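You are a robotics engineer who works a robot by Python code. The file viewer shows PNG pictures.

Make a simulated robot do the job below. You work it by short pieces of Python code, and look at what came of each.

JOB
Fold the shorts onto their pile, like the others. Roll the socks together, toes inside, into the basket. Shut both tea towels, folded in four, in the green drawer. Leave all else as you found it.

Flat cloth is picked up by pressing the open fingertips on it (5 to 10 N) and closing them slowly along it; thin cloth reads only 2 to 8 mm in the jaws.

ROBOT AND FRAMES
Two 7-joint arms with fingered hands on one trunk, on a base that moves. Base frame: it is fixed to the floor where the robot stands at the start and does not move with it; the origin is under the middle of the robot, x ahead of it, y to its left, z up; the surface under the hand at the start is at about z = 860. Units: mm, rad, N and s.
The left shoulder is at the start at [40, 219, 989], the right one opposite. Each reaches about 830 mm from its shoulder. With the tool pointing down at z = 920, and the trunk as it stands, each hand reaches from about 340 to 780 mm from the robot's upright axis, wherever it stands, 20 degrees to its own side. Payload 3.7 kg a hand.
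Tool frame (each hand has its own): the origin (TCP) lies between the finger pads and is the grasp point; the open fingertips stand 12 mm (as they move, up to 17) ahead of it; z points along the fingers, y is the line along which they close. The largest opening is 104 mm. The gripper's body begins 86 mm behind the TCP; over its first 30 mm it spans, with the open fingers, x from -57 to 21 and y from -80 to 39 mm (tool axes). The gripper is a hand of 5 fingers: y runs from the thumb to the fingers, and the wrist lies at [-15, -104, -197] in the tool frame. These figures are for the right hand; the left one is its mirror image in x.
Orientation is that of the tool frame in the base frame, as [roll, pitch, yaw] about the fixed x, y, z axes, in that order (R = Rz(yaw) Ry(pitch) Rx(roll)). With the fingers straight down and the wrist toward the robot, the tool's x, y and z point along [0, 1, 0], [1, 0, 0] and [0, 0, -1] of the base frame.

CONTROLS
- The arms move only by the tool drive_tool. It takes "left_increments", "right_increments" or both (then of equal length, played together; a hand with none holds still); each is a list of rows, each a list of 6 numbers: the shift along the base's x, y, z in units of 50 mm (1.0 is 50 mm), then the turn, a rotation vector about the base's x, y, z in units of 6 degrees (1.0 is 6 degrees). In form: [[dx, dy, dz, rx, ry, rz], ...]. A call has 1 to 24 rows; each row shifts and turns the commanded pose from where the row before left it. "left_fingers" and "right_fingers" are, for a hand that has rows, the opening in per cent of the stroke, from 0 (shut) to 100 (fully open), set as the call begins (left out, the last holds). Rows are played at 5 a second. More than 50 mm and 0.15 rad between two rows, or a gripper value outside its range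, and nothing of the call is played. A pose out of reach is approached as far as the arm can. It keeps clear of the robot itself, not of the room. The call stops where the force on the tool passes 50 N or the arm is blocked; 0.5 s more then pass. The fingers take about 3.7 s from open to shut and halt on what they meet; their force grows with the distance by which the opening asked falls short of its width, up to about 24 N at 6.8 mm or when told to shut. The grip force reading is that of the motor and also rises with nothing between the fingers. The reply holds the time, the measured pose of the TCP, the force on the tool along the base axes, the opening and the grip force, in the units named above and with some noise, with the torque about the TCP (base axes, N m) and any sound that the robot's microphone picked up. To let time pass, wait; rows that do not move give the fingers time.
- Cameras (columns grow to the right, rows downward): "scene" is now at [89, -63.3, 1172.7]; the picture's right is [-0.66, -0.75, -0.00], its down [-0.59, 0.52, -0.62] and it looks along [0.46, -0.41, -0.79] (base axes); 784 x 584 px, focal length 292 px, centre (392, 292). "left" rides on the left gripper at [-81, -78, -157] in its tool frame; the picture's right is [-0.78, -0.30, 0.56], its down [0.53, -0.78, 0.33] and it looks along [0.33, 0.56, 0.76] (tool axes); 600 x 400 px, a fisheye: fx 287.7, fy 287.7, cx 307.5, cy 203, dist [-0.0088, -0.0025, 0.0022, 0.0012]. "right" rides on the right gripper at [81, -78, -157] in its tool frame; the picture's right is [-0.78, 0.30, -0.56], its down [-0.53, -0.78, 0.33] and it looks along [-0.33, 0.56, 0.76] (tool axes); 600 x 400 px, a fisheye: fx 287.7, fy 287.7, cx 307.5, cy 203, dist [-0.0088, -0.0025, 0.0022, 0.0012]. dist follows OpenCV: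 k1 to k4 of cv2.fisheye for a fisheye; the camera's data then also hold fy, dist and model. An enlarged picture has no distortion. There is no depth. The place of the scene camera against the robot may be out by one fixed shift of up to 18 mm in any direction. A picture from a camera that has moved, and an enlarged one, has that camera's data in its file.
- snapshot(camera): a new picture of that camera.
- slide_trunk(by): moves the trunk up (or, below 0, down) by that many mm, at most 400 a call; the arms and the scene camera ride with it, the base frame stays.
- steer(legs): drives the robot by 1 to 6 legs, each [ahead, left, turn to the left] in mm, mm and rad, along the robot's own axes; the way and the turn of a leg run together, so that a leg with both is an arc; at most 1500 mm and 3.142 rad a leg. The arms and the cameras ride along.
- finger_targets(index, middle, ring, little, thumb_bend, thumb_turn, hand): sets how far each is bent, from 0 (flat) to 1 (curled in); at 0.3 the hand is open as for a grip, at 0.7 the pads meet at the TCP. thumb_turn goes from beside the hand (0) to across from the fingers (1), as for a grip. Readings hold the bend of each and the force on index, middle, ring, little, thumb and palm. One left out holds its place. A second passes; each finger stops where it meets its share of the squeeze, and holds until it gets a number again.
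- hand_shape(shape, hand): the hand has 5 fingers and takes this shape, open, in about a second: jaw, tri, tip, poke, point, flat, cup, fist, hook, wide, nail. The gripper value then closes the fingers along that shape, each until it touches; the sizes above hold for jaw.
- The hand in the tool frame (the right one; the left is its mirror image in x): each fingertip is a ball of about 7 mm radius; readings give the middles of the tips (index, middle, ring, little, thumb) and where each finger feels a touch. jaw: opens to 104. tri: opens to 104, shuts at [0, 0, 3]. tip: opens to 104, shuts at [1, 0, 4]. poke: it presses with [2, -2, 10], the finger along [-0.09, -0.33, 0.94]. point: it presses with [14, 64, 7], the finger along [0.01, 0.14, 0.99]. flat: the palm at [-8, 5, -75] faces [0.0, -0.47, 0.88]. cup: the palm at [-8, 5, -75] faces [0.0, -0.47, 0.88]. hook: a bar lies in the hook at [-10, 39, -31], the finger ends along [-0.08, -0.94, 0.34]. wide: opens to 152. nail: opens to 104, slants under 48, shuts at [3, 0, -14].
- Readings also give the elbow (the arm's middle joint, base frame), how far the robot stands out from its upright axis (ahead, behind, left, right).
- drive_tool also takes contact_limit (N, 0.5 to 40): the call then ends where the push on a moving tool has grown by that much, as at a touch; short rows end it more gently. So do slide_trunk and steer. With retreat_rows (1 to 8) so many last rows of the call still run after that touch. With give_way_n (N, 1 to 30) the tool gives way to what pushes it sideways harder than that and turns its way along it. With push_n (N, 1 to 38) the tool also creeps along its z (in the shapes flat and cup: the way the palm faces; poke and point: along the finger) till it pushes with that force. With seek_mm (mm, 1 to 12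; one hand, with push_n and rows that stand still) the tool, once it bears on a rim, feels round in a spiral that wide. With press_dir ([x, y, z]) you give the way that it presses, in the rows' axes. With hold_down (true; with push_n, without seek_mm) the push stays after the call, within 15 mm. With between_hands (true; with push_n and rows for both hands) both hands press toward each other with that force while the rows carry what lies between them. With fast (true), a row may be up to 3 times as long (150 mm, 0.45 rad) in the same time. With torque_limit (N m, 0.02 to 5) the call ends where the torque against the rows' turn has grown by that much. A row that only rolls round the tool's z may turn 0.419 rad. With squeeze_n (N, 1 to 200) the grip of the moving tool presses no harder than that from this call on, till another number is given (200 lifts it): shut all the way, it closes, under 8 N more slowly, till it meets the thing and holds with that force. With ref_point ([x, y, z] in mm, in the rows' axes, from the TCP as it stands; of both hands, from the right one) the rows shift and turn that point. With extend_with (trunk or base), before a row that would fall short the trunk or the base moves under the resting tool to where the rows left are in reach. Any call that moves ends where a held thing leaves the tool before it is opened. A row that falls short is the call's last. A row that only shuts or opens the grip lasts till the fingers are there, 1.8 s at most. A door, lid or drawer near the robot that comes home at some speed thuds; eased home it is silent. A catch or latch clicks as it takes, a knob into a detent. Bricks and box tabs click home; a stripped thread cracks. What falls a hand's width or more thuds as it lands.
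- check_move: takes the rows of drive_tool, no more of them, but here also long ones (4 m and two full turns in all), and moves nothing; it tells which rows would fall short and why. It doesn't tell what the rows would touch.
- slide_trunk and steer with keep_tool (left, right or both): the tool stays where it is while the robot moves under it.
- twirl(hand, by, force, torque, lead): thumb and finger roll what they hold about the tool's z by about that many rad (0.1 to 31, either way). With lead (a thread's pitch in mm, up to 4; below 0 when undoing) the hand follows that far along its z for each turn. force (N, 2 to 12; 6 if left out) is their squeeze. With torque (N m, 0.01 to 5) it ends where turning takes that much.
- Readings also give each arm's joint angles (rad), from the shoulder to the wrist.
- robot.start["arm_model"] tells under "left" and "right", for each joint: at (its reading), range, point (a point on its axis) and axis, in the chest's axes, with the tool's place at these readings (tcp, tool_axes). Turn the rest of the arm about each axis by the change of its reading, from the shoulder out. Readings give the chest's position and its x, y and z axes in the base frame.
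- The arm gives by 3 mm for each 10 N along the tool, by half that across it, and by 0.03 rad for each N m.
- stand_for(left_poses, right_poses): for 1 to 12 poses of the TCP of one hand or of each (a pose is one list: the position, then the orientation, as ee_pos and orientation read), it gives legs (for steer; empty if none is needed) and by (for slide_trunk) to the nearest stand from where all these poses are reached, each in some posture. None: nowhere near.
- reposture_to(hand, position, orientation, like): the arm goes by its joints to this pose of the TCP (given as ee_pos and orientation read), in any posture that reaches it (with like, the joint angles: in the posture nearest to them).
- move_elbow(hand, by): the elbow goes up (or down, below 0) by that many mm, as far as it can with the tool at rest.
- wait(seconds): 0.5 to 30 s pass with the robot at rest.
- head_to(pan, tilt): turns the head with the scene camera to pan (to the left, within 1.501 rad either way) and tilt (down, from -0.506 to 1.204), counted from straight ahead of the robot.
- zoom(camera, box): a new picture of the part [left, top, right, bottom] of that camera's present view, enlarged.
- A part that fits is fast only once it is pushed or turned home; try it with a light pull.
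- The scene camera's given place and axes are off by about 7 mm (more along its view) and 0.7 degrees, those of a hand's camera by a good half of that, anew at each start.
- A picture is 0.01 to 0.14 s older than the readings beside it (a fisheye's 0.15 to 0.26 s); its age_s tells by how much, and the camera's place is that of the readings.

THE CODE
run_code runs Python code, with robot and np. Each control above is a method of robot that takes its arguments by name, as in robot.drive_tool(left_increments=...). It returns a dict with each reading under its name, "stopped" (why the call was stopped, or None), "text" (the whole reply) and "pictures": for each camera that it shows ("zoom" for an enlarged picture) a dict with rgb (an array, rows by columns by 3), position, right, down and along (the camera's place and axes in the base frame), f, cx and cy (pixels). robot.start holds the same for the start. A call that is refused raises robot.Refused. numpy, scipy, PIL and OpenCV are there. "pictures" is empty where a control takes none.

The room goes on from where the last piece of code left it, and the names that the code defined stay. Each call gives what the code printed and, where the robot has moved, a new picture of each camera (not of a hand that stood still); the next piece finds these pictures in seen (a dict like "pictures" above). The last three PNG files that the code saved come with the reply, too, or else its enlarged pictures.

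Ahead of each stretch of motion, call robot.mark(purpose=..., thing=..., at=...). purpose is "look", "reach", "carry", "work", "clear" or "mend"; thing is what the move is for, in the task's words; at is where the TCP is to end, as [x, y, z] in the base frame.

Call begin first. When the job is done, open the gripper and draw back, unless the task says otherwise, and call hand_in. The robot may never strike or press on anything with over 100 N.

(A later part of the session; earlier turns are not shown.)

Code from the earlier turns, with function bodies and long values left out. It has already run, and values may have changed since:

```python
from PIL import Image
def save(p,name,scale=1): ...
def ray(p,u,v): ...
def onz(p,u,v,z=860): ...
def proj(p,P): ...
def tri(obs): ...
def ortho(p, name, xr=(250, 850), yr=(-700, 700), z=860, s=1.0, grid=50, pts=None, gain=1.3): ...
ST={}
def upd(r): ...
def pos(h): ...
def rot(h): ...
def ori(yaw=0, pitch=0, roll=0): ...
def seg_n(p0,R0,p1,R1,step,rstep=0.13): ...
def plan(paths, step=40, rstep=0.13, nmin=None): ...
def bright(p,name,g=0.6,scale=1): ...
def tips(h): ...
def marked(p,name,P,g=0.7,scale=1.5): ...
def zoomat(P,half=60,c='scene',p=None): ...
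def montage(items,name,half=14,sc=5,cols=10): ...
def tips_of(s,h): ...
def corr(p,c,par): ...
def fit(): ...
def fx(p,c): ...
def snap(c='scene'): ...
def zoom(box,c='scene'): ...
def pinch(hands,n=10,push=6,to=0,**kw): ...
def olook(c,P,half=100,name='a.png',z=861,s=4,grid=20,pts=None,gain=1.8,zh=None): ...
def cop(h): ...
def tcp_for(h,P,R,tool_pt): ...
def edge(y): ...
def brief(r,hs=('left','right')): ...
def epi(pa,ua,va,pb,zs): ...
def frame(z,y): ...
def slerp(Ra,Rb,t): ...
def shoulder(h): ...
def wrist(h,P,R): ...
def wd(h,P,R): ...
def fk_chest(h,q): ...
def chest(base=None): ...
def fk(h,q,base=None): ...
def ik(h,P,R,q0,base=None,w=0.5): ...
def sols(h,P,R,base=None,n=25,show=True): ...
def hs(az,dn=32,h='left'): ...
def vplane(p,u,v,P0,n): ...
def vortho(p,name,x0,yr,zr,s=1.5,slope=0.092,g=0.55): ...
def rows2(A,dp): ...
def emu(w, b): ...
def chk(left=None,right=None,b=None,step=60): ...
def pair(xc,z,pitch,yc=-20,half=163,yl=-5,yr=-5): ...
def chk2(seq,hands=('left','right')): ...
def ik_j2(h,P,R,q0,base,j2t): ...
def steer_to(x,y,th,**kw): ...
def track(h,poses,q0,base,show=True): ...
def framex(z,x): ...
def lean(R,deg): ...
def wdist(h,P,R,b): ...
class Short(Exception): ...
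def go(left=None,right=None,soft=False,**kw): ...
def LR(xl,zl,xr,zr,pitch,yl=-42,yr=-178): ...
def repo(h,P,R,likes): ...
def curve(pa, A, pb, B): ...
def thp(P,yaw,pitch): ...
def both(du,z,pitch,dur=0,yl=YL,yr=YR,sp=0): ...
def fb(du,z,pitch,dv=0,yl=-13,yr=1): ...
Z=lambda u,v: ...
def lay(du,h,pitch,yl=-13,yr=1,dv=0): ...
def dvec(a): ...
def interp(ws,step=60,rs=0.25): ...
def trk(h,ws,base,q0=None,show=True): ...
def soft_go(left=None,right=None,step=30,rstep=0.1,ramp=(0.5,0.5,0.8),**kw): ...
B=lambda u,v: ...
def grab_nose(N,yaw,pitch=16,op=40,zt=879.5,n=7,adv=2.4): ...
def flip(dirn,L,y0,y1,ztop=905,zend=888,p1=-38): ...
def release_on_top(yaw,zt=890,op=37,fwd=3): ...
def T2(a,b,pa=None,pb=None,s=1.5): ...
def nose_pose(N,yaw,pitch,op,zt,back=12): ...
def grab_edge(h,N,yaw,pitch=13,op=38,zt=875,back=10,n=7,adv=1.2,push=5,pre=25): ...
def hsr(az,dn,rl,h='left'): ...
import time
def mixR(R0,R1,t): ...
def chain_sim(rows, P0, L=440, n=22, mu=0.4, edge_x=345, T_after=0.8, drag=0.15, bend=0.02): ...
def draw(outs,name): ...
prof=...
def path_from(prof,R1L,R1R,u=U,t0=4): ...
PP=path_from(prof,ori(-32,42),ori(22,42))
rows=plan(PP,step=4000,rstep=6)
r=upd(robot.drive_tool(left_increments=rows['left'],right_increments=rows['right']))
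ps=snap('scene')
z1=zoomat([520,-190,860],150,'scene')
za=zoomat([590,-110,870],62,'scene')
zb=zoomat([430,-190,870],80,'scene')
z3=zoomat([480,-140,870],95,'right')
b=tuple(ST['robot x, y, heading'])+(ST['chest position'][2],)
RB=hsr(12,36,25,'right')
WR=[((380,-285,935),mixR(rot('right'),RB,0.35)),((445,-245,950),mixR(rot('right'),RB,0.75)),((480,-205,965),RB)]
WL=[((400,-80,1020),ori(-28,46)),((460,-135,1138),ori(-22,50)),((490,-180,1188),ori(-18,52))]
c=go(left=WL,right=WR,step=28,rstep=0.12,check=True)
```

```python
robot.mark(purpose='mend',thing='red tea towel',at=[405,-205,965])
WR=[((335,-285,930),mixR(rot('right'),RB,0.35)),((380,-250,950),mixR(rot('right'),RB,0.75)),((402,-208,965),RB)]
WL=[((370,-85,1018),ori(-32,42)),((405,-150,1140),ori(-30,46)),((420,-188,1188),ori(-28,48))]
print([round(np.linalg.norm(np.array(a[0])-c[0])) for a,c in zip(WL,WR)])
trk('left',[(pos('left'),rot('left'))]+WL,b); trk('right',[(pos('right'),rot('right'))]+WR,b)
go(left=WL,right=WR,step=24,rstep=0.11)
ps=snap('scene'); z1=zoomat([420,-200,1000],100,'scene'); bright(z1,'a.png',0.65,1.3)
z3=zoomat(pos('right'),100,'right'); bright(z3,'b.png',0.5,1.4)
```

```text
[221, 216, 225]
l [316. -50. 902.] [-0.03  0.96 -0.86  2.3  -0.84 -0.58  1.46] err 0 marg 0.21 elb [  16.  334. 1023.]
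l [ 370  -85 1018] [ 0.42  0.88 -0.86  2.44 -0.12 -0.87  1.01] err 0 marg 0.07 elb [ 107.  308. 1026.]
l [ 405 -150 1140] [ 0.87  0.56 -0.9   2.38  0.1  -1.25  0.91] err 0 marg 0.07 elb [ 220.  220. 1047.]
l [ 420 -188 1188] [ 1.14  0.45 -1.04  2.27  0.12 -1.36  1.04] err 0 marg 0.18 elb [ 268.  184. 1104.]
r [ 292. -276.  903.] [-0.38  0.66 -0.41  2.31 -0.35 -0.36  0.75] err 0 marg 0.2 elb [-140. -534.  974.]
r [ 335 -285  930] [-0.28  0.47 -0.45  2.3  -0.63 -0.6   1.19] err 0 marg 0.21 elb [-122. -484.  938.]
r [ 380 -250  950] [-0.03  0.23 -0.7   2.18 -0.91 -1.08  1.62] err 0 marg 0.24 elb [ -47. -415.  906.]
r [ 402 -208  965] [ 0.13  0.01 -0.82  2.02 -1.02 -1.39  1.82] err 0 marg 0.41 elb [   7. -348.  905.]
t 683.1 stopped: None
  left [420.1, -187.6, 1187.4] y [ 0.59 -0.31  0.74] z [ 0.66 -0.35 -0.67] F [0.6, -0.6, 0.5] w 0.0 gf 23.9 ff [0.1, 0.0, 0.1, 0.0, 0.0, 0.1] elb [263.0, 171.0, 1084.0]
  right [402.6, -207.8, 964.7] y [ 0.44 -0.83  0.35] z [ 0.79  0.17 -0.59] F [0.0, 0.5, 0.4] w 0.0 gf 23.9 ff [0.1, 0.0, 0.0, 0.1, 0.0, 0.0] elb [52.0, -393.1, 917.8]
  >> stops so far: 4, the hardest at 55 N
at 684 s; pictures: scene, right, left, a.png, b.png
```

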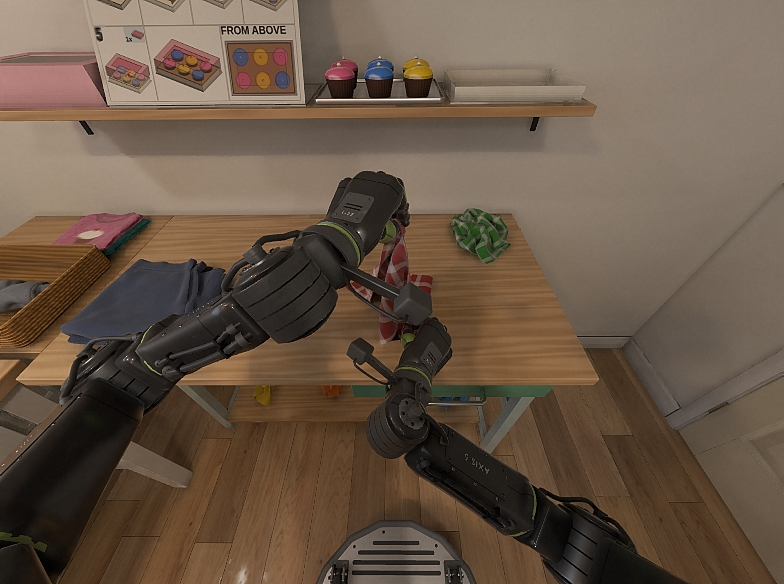

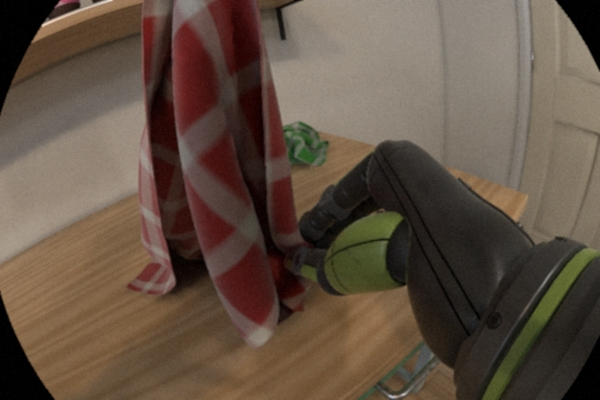

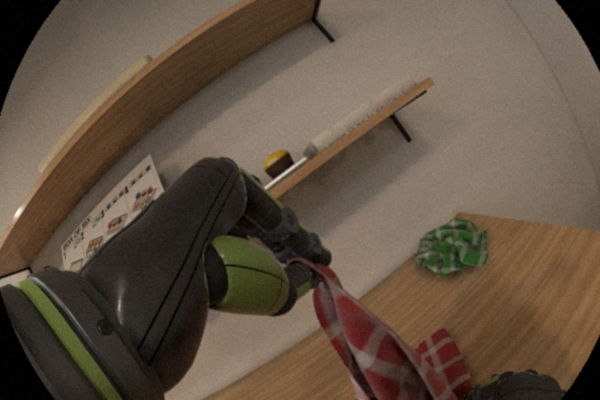

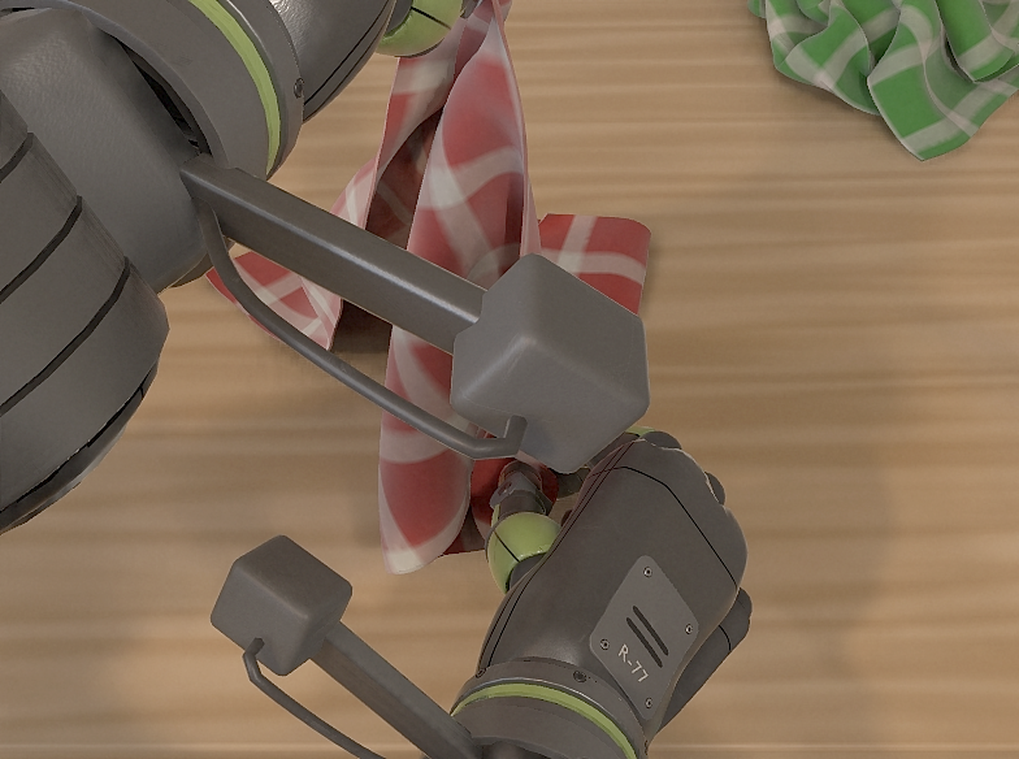

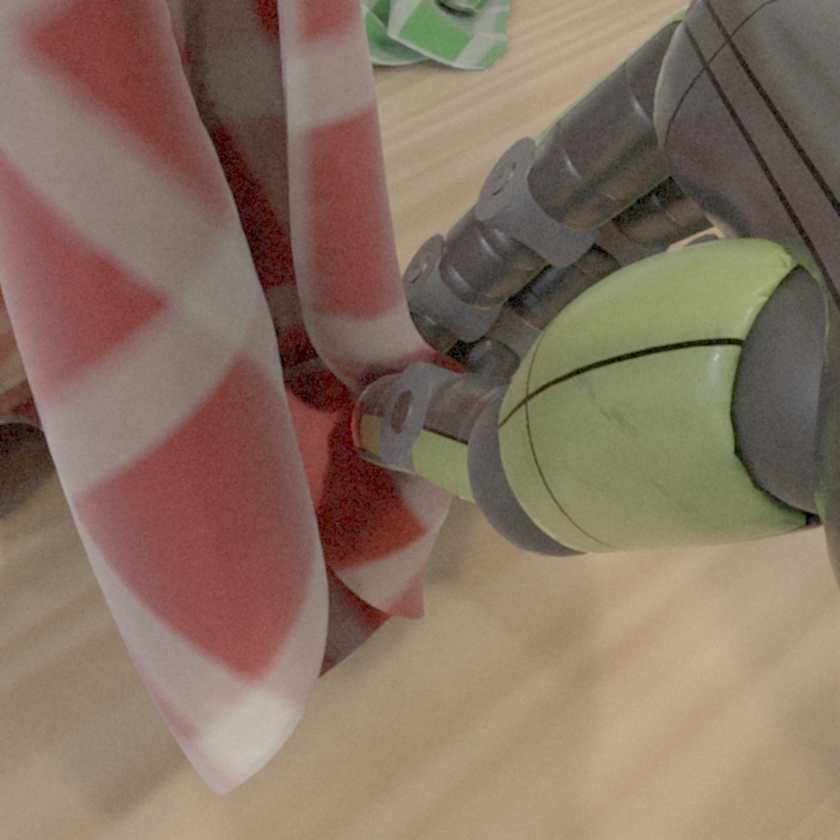

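```python
zt=RB.apply([0,0,1])
P0r=pos('right').copy()
go(right=[(P0r+[0,-3,0],RB),(P0r+[-55,-22,12],RB)],nmin=[5,4],rf=46,quiet=True)
ps=snap('scene'); z1=zoomat([400,-200,940],60,'scene'); bright(z1,'a.png',0.65,1.3)
z3=zoomat([400,-205,940],100,'right'); bright(z3,'b.png',0.5,1.4)
```

```text
at 687 s; pictures: scene, right, a.png, b.png
```

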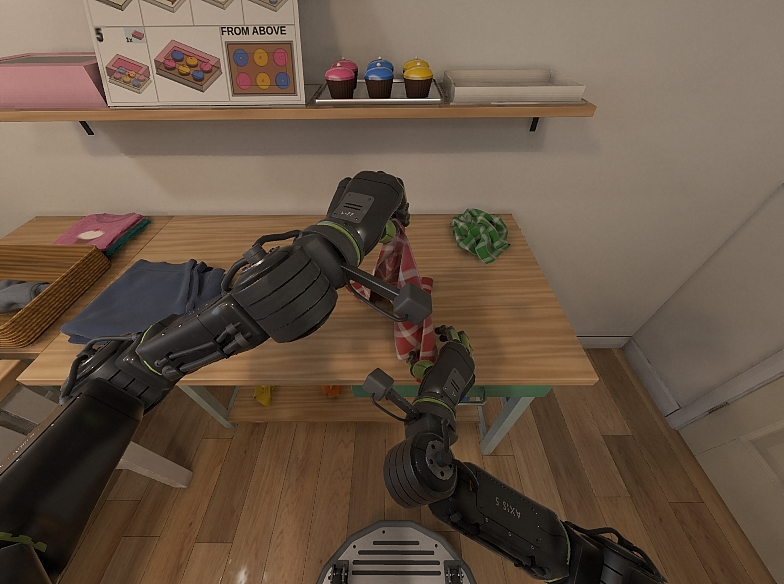

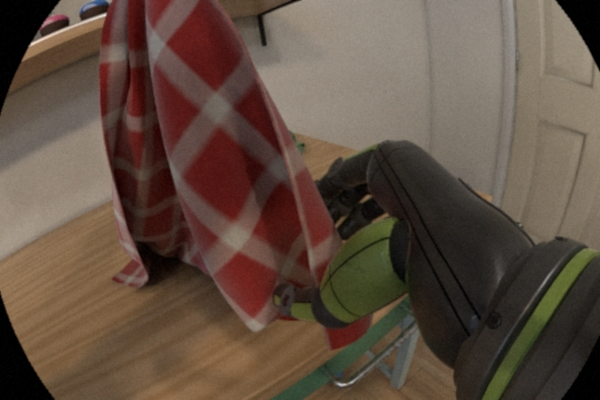

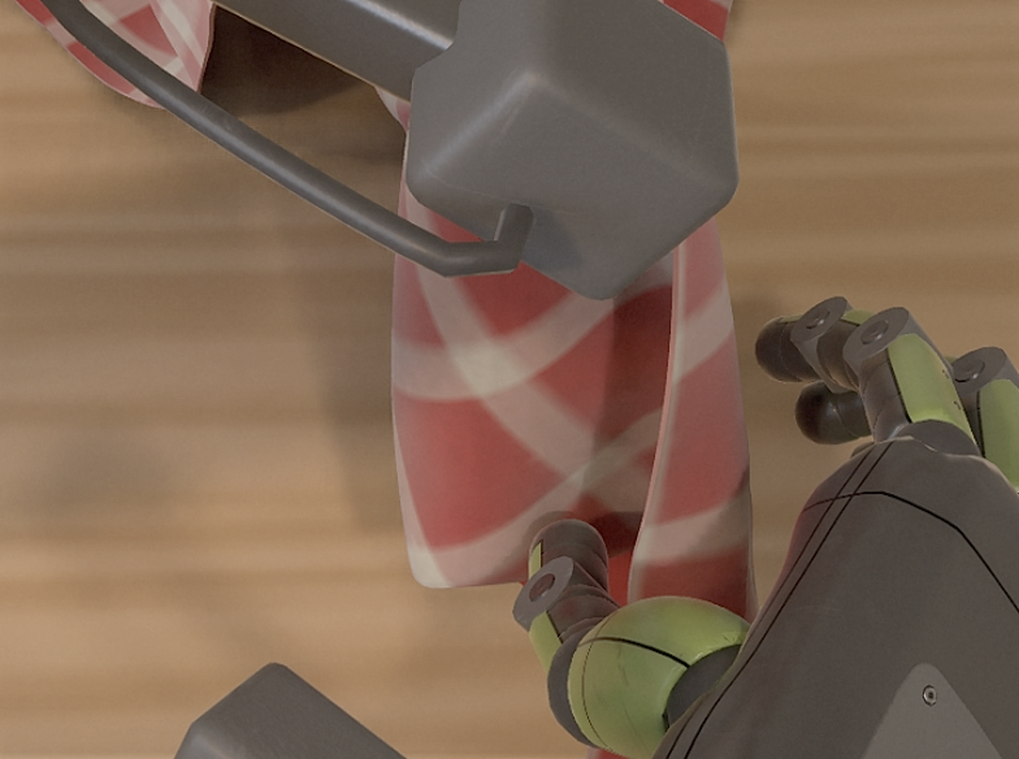

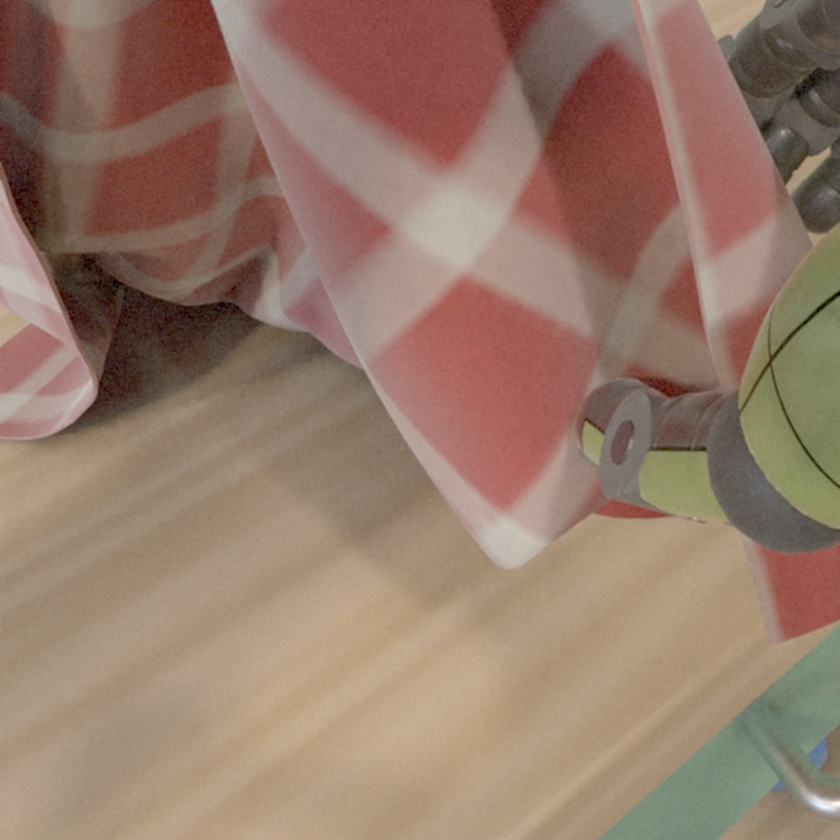

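```python
ims=[]
for i in range(4):
    p_=snap('right'); ims.append((255*(p_['rgb']/255.)**0.5).astype(np.uint8)); time.sleep(0.25)
Image.fromarray(np.vstack([np.hstack(ims[:2]),np.hstack(ims[2:])])).save('a.png')
pl=snap('left'); bright(pl,'b.png',0.5,1.5)
z1=zoomat([360,-220,930],50,'scene'); bright(z1,'c.png',0.65,1.2)
print(pos('right'),tips('right').round(),ST['right_grip_width'])
```

```text
[ 346.5 -230.   977.6] [[ 366. -252.  990.]
 [ 358. -261.  977.]
 [ 347. -271.  967.]
 [ 333. -283.  964.]
 [ 335. -203.  965.]] 46.9
at 687 s; pictures: a.png, b.png, c.png
```

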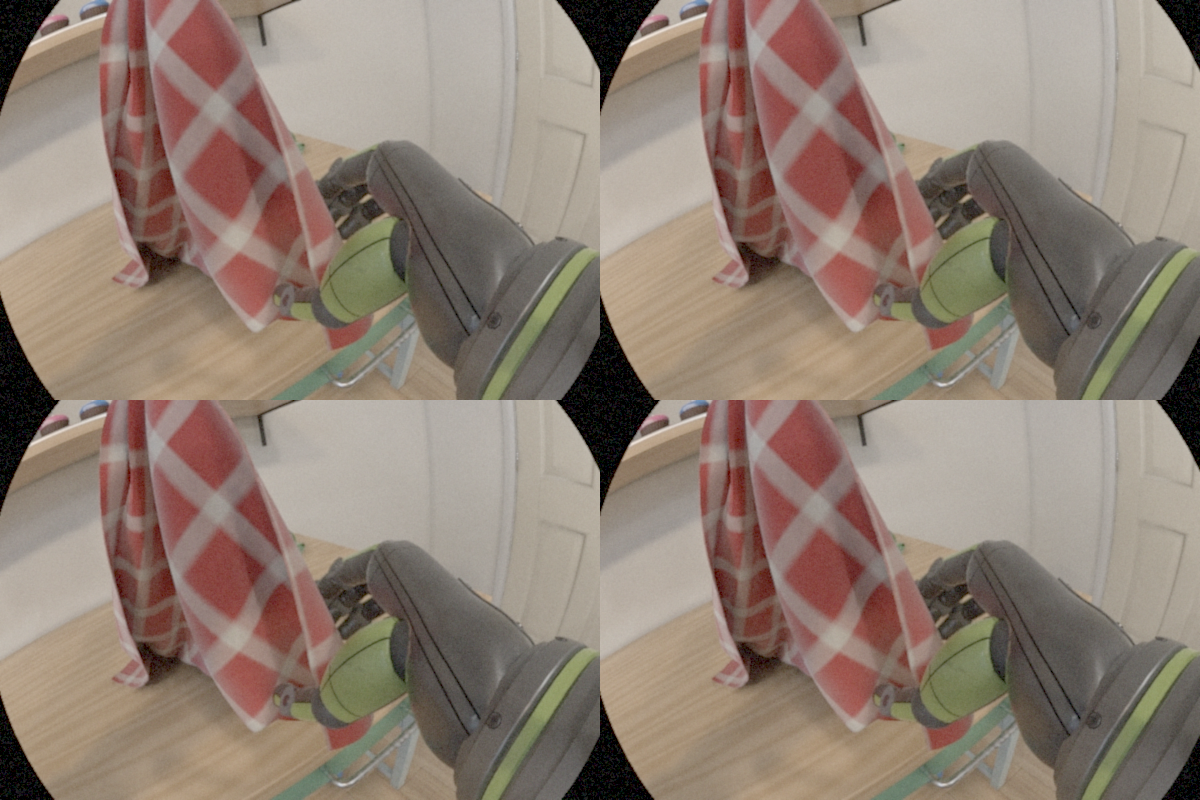

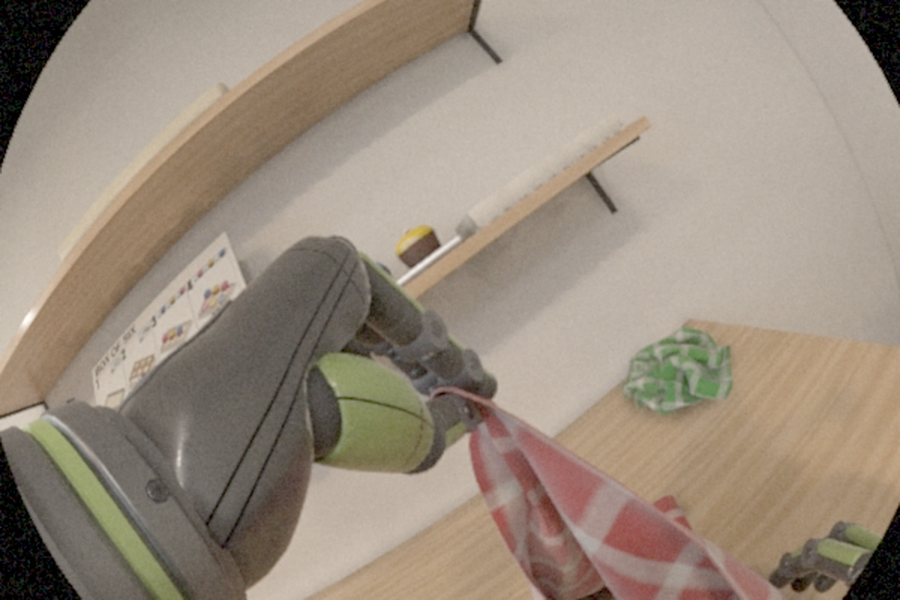

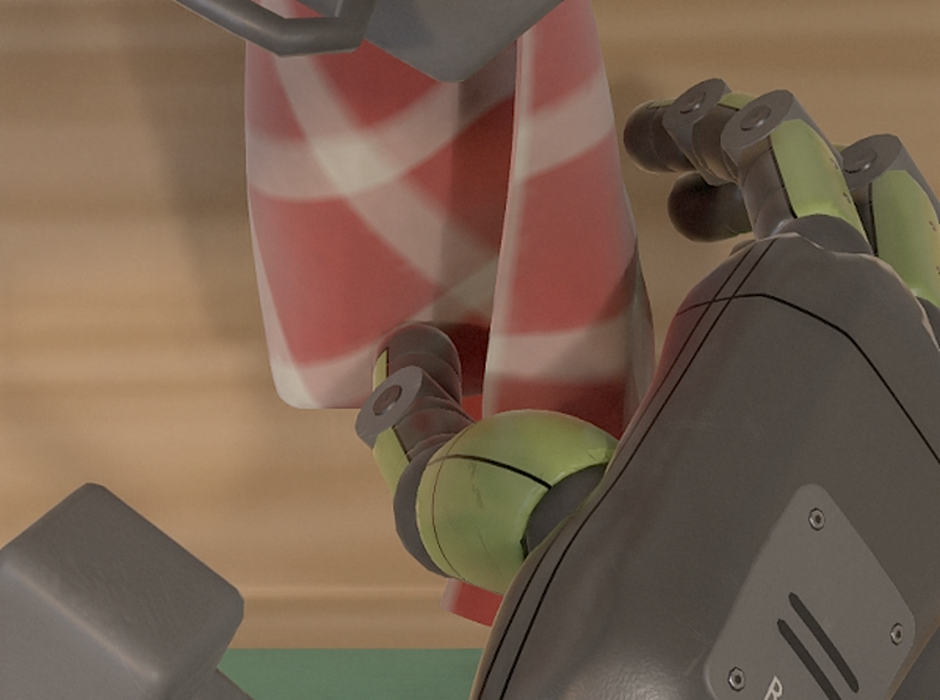

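```python
print(tri([(z1,443/1.2,608/1.2),(z3,776/1.4,641/1.4)]))
print(tri([(z1,292/1.2,405/1.2),(z3,510/1.4,568/1.4)]))
print(tri([(z1,350/1.2,165/1.2),(z3,455/1.4,230/1.4)]))
print(tri([(z1,490/1.2,360/1.2),(z3,712/1.4,290/1.4)]))
z4=zoomat(tips('right')[4],55,'right'); bright(z4,'a.png',0.5,1.4)
print(ST['right_finger forces'],ST['right_ft_force'],ST['left_ft_force'])
```

```text
(array([ 303.5, -205.9,  931.6]), array([0., 0.]))
(array([ 353.6, -181.2,  927.4]), array([1.4, 1.4]))
(array([ 352.5, -191.8, 1009. ]), array([0.5, 0.5]))
(array([ 311.9, -211.5, 1005.5]), array([0.5, 0.5]))
[0.1, 0.0, 0.1, 0.0, 0.0, 0.0] [0.0, 0.0, 0.3] [0.4, -0.7, 0.9]
at 687 s; pictures: a.png
```

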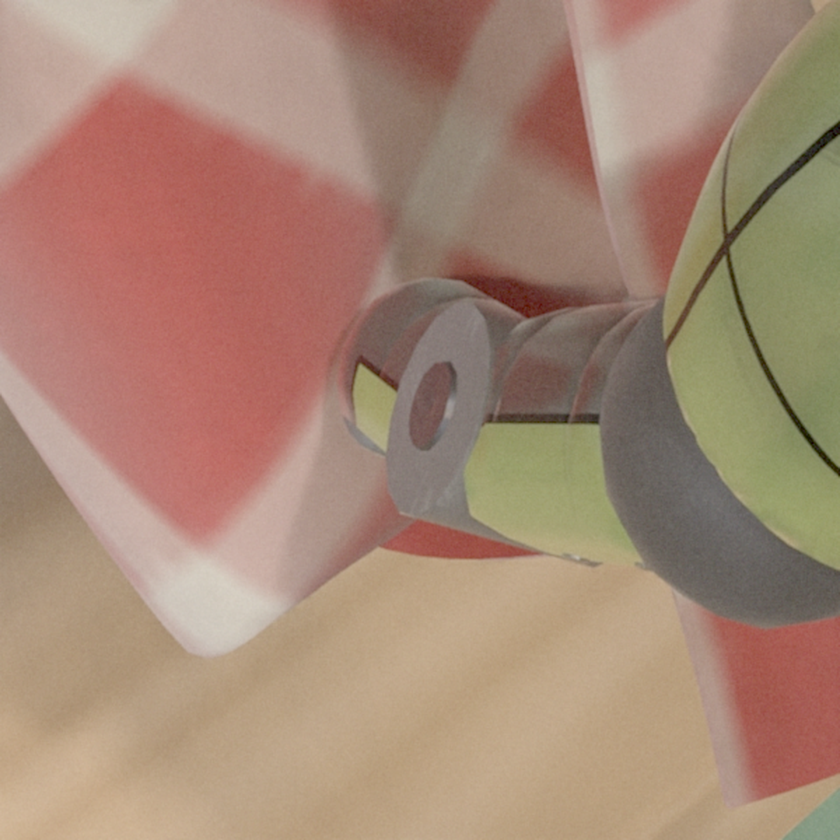

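```python
go(right=[(pos('right')+[-25,0,-18],RB)],nmin=6,rf=75,quiet=True)
z1=zoomat([360,-220,930],60,'scene'); bright(z1,'c.png',0.65,1.2)
z3=zoomat(tips('right')[4],100,'right'); bright(z3,'a.png',0.5,1.4)
print(pos('right'),tips('right').round())
```

```text
[ 320.8 -230.   959.7] [[ 346. -264.  978.]
 [ 340. -274.  964.]
 [ 329. -283.  955.]
 [ 311. -294.  952.]
 [ 302. -191.  943.]]
at 690 s; pictures: scene, right, c.png, a.png
```

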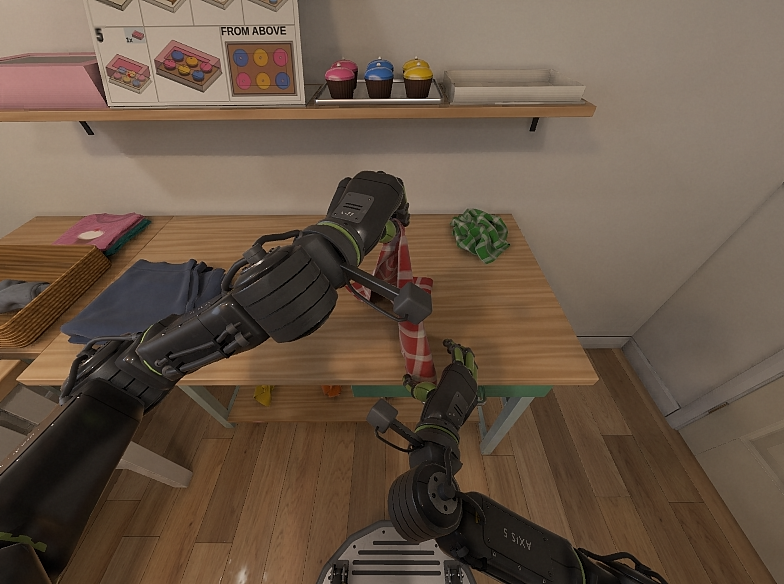

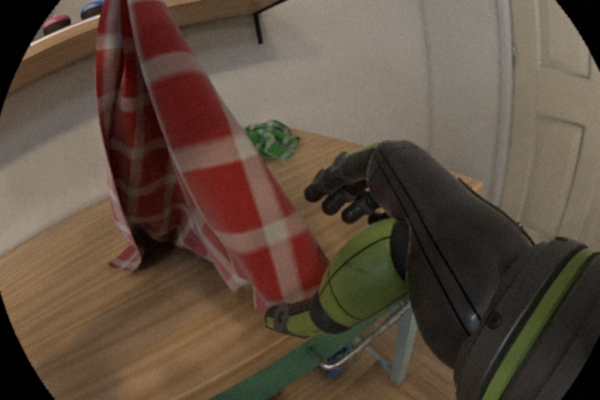

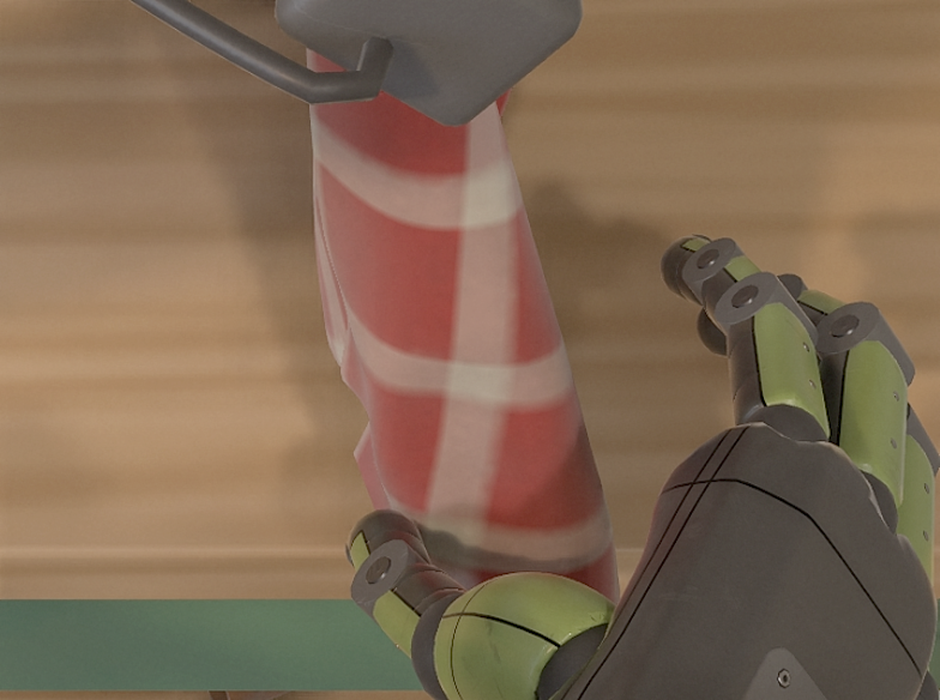

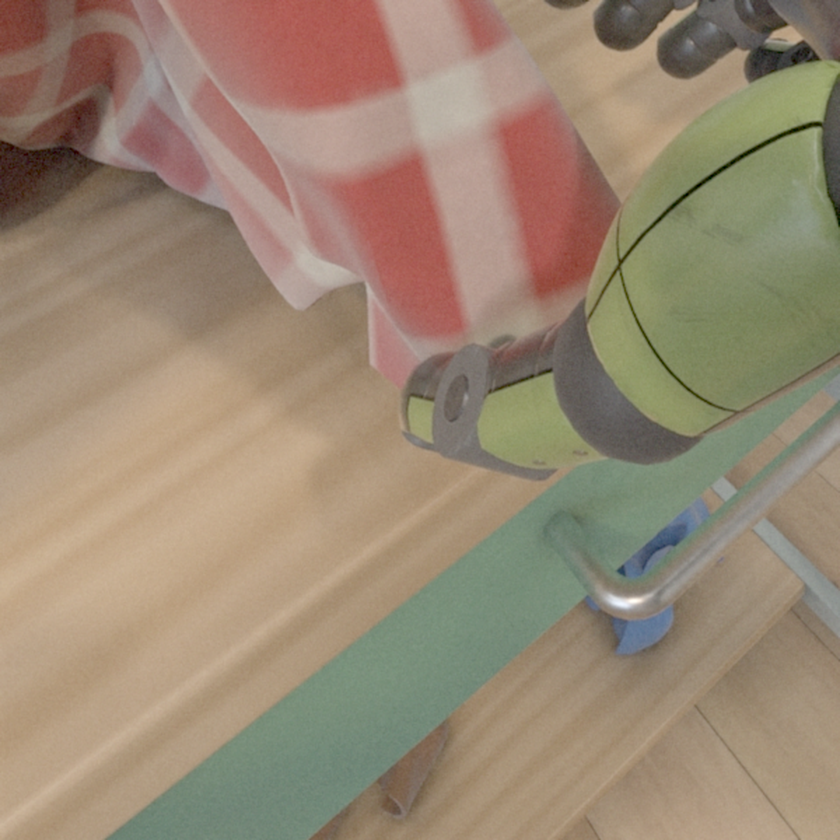

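```python
z1=zoomat(tips('right')[4]+[0,-10,0],24,'scene'); bright(z1,'c.png',0.6,1.2)
z3=zoomat(tips('right')[4],45,'right'); bright(z3,'a.png',0.5,1.4)
print(ST['right_finger forces'],ST['right_ft_force'],ST['left_ft_force'],ST['right_grip_force'],ST.get('right_touch'))
```

```text
[0.0, 0.0, 0.0, 0.0, 0.0, 0.0] [0.1, 0.3, 0.2] [0.4, -0.7, 0.9] 0.1 [None, None, None, None, [2.4, -12.8, 13.6]]
at 690 s; pictures: c.png, a.png
```

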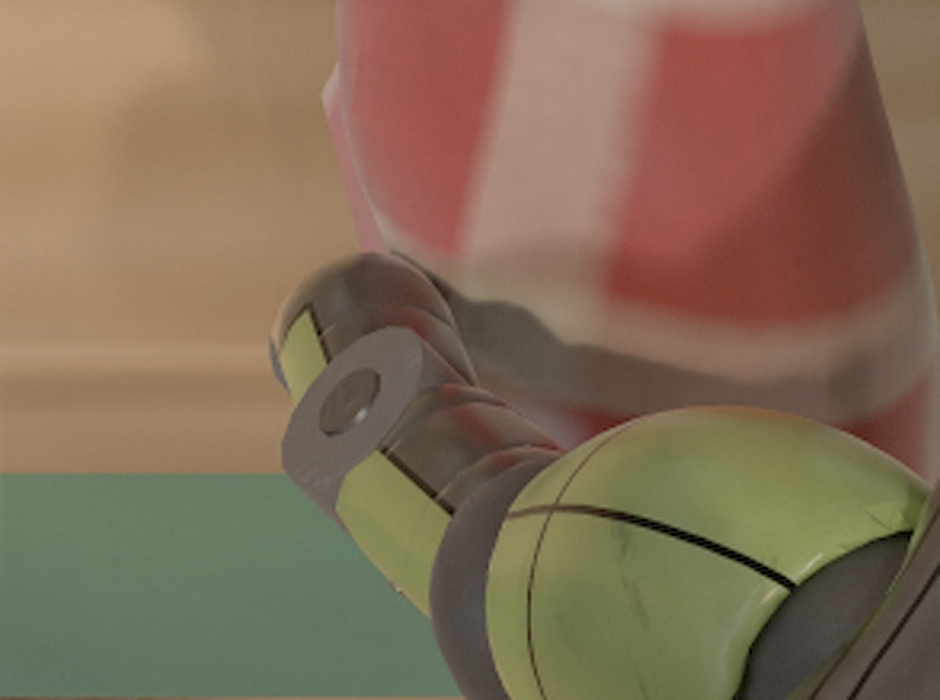

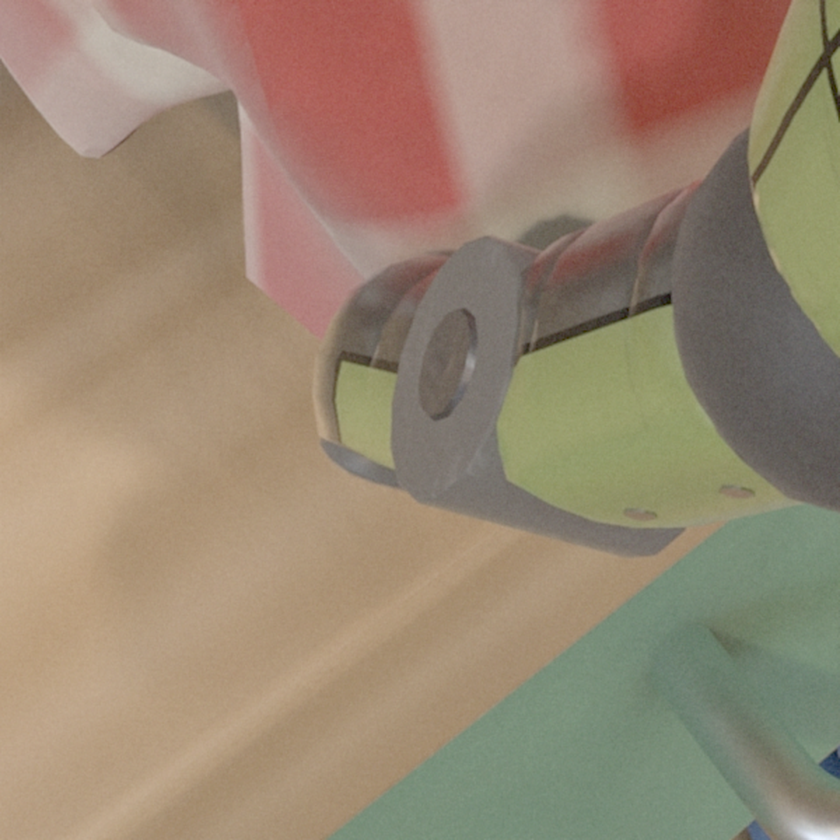

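```python
z1=zoomat([360,-220,930],60,'scene')
z3=zoomat(tips('right')[4],100,'right')
for a,c in [((475,385),(455,105)),((450,535),(500,325)),((355,455),(370,362)),((343,372),(300,308))]:
    print(tri([(z1,a[0]/1.2,a[1]/1.2),(z3,c[0]/1.4,c[1]/1.4)]))
pl=snap('left'); bright(pl,'b.png',0.5,2)
pr=snap('right'); bright(pr,'a.png',0.5,2)
z5=zoomat([290,-240,950],50,'scene'); bright(z5,'c.png',0.5,1.2)
```

```text
(array([ 313.7, -211.1,  990.4]), array([0.6, 0.6]))
(array([ 301.6, -204.5,  950.9]), array([1.1, 1.1]))
(array([ 336.2, -189.1,  925.8]), array([0.4, 0.4]))
(array([ 358.9, -187. ,  927.5]), array([1.4, 1.4]))
at 690 s; pictures: b.png, a.png, c.png
```

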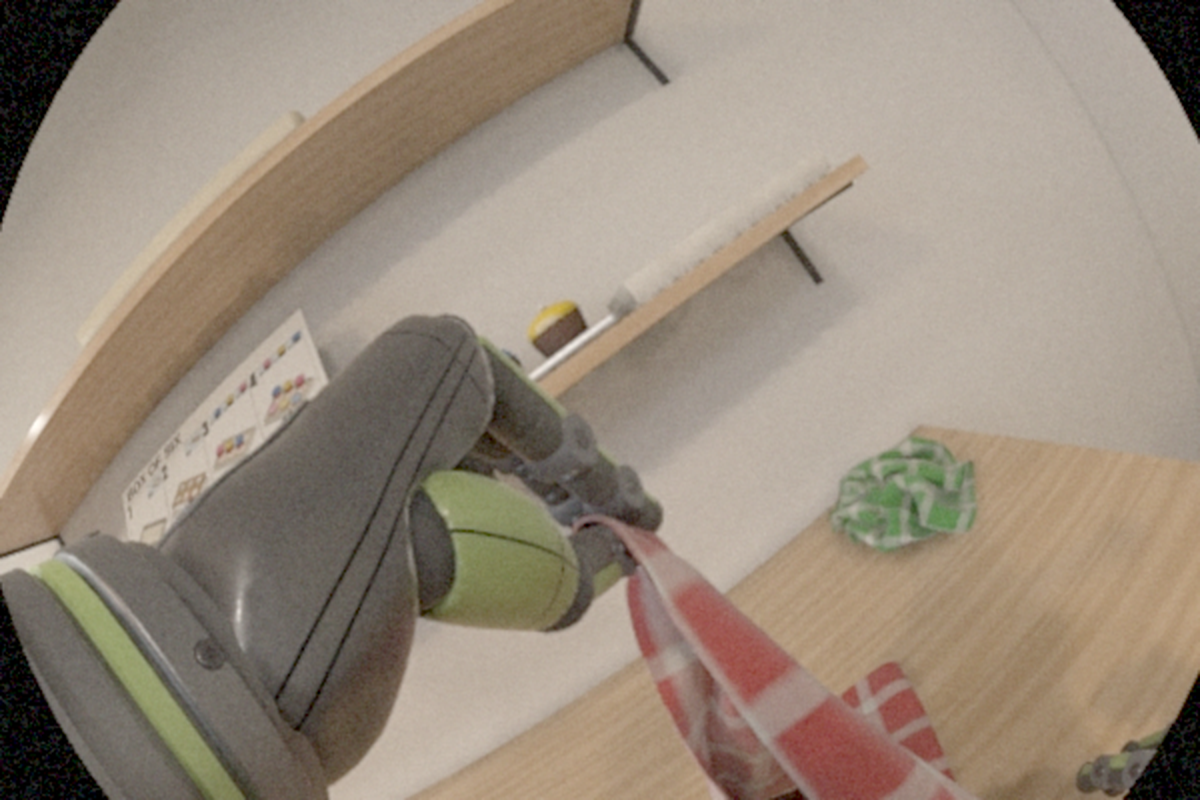

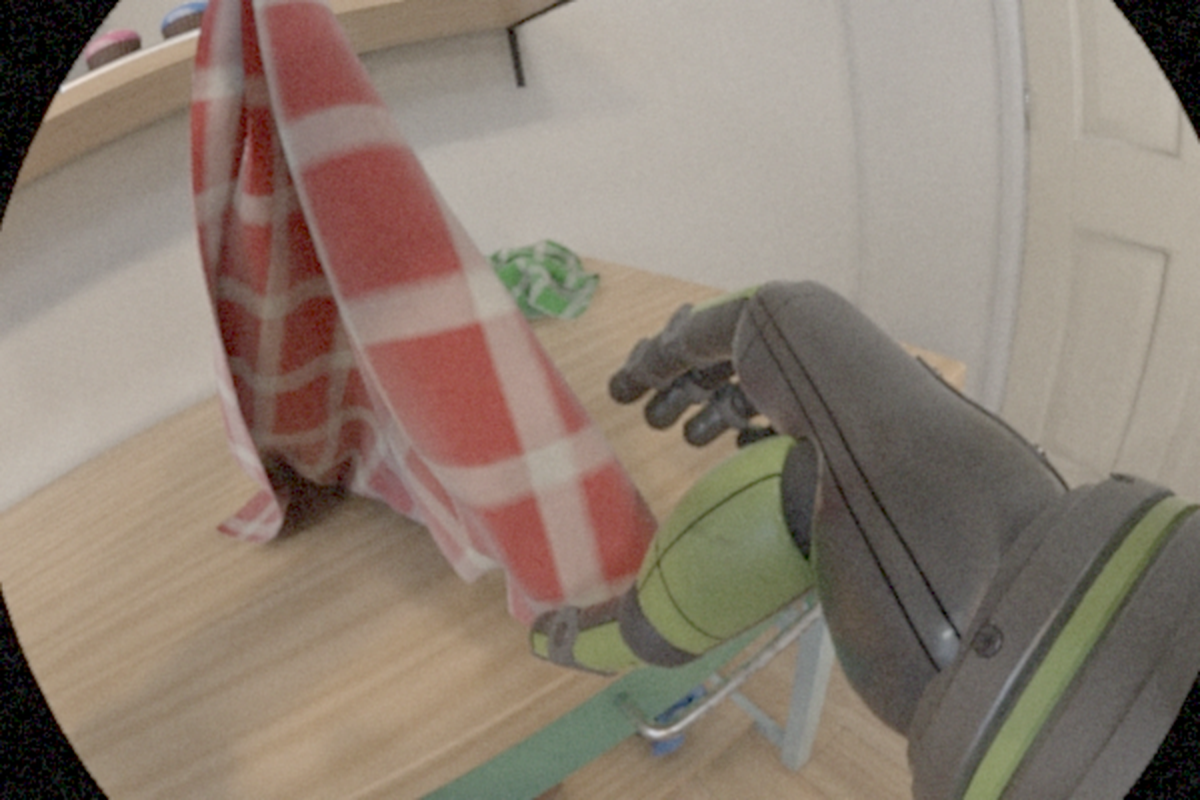

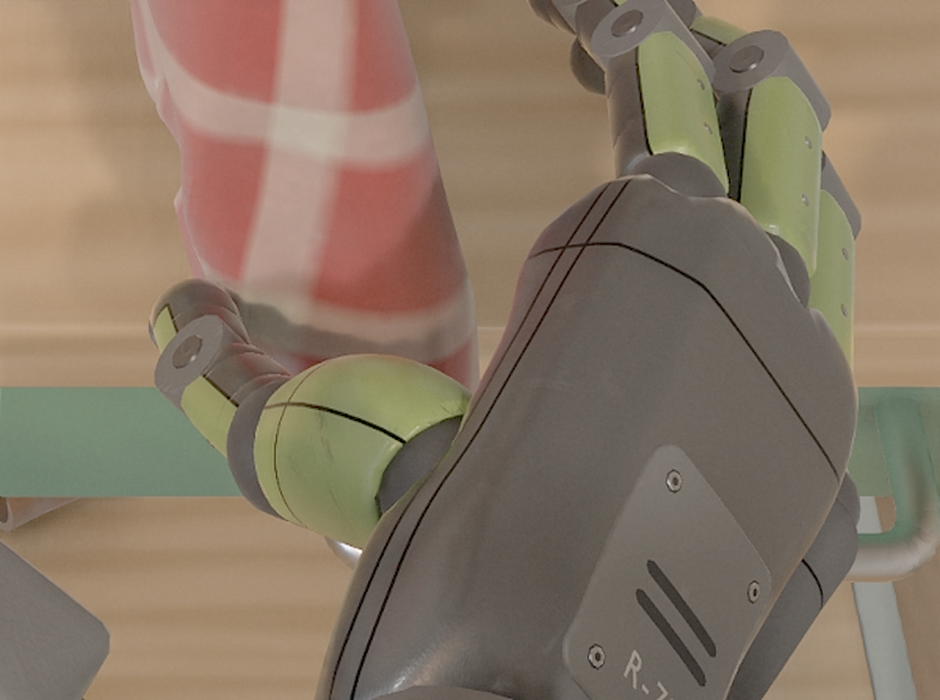

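```python
b=tuple(ST['robot x, y, heading'])+(ST['chest position'][2],)
for R1 in (ori(-72,5),ori(-65,10),ori(-80,15)):
    trk('left',[(pos('left'),rot('left')),((425,-235,1185),R1)],b)
    chk(left=[((425,-235,1185),R1)],right=[((300,-320,975),hsr(25,36,25,'right'))])
```

```text
l [ 420. -188. 1188.] [ 1.15  0.45 -1.04  2.27  0.12 -1.37  1.04] err 0 marg 0.24 elb [ 269.  183. 1106.]
l [ 425 -235 1185] [ 1.7   0.31 -1.24  1.45  1.65 -1.22 -0.  ] err 0 marg 0.33 elb [ 299.  137. 1263.]
None right hand would fall short: row 1 (row 1: joint 4 at its end (1 is at the shoulder); short by 8.0 mm and 0.017 rad; the last pose is in reach with the trunk moved by -350.0 mm; with extend_with the r
l [ 420. -188. 1188.] [ 1.15  0.45 -1.04  2.27  0.12 -1.37  1.04] err 0 marg 0.24 elb [ 269.  183. 1106.]
l [ 425 -235 1185] [ 1.66  0.37 -1.23  1.58  1.51 -1.14  0.2 ] err 0 marg 0.34 elb [ 296.  155. 1252.]
None right hand would fall short: row 1 (row 1: joint 4 at its end (1 is at the shoulder); short by 7.0 mm and 0.017 rad; the last pose is in reach with the trunk moved by -350.0 mm; with extend_with the r
l [ 420. -188. 1188.] [ 1.15  0.45 -1.04  2.27  0.12 -1.37  1.04] err 0 marg 0.24 elb [ 269.  183. 1106.]
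l [ 425 -235 1185] [ 1.54  0.36 -1.09  1.5   1.68 -1.14 -0.2 ] err 0 marg 0.32 elb [ 298.  154. 1218.]
None right hand would fall short: row 1 (row 1: joint 4 at its end (1 is at the shoulder); short by 8.0 mm and 0.017 rad; the last pose is in reach with the trunk moved by -350.0 mm; with extend_with the r
at 690 s; pictures: scene
```

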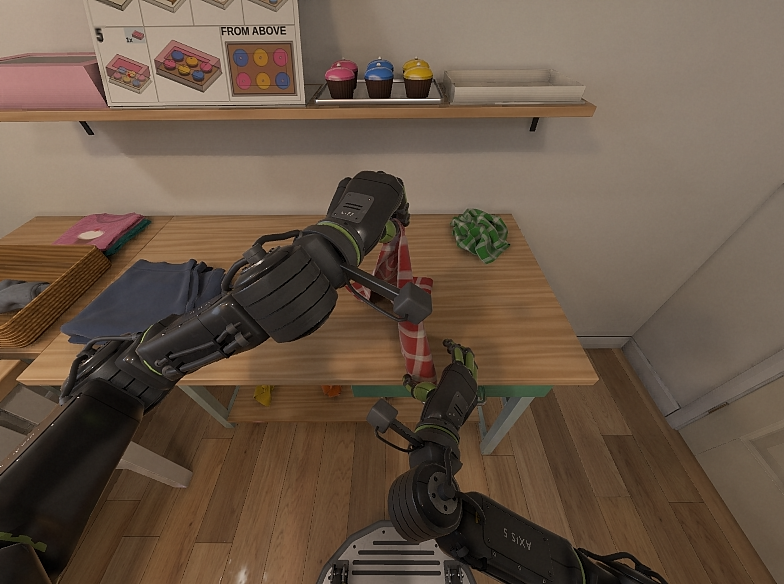

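```python
steer_to(-150,-128,-0.085,keep_tool='left')
b=tuple(ST['robot x, y, heading'])+(ST['chest position'][2],)
z3=snap('right'); bright(z3,'b.png',0.5,1.5)
trk('left',[(pos('left'),rot('left')),((425,-205,1185),ori(-68,8))],b)
soft_go(left=((425,-205,1185),ori(-68,8)),step=20,rstep=0.11)
z1=zoomat([380,-220,980],80,'scene'); bright(z1,'c.png',0.65,1.2)
z3=zoomat([380,-220,980],140,'right'); bright(z3,'a.png',0.5,1.4)
```

```text
base [-148.2, -132.7, -0.099] None
l [ 421. -187. 1188.] [ 1.14  0.46 -0.98  2.01  0.18 -1.12  0.95] err 0 marg 0.5 elb [ 194.  183. 1105.]
l [ 425 -205 1185] [ 1.64  0.31 -1.16  1.21  1.62 -1.23 -0.19] err 0 marg 0.61 elb [ 226.  133. 1245.]
t 695.6 stopped: None
  left [424.2, -204.7, 1185.6] y [ 0.37 -0.92  0.14] z [ 0.05 -0.13 -0.99] F [0.2, 0.0, -0.4] w 0.0 gf 24.3 ff [0.1, 0.0, 0.0, 0.0, 0.1, 0.0] elb [226.0, 119.1, 1222.1]
  >> stops so far: 4, the hardest at 55 N
at 696 s; pictures: scene, right, left, b.png, c.png, a.png
```

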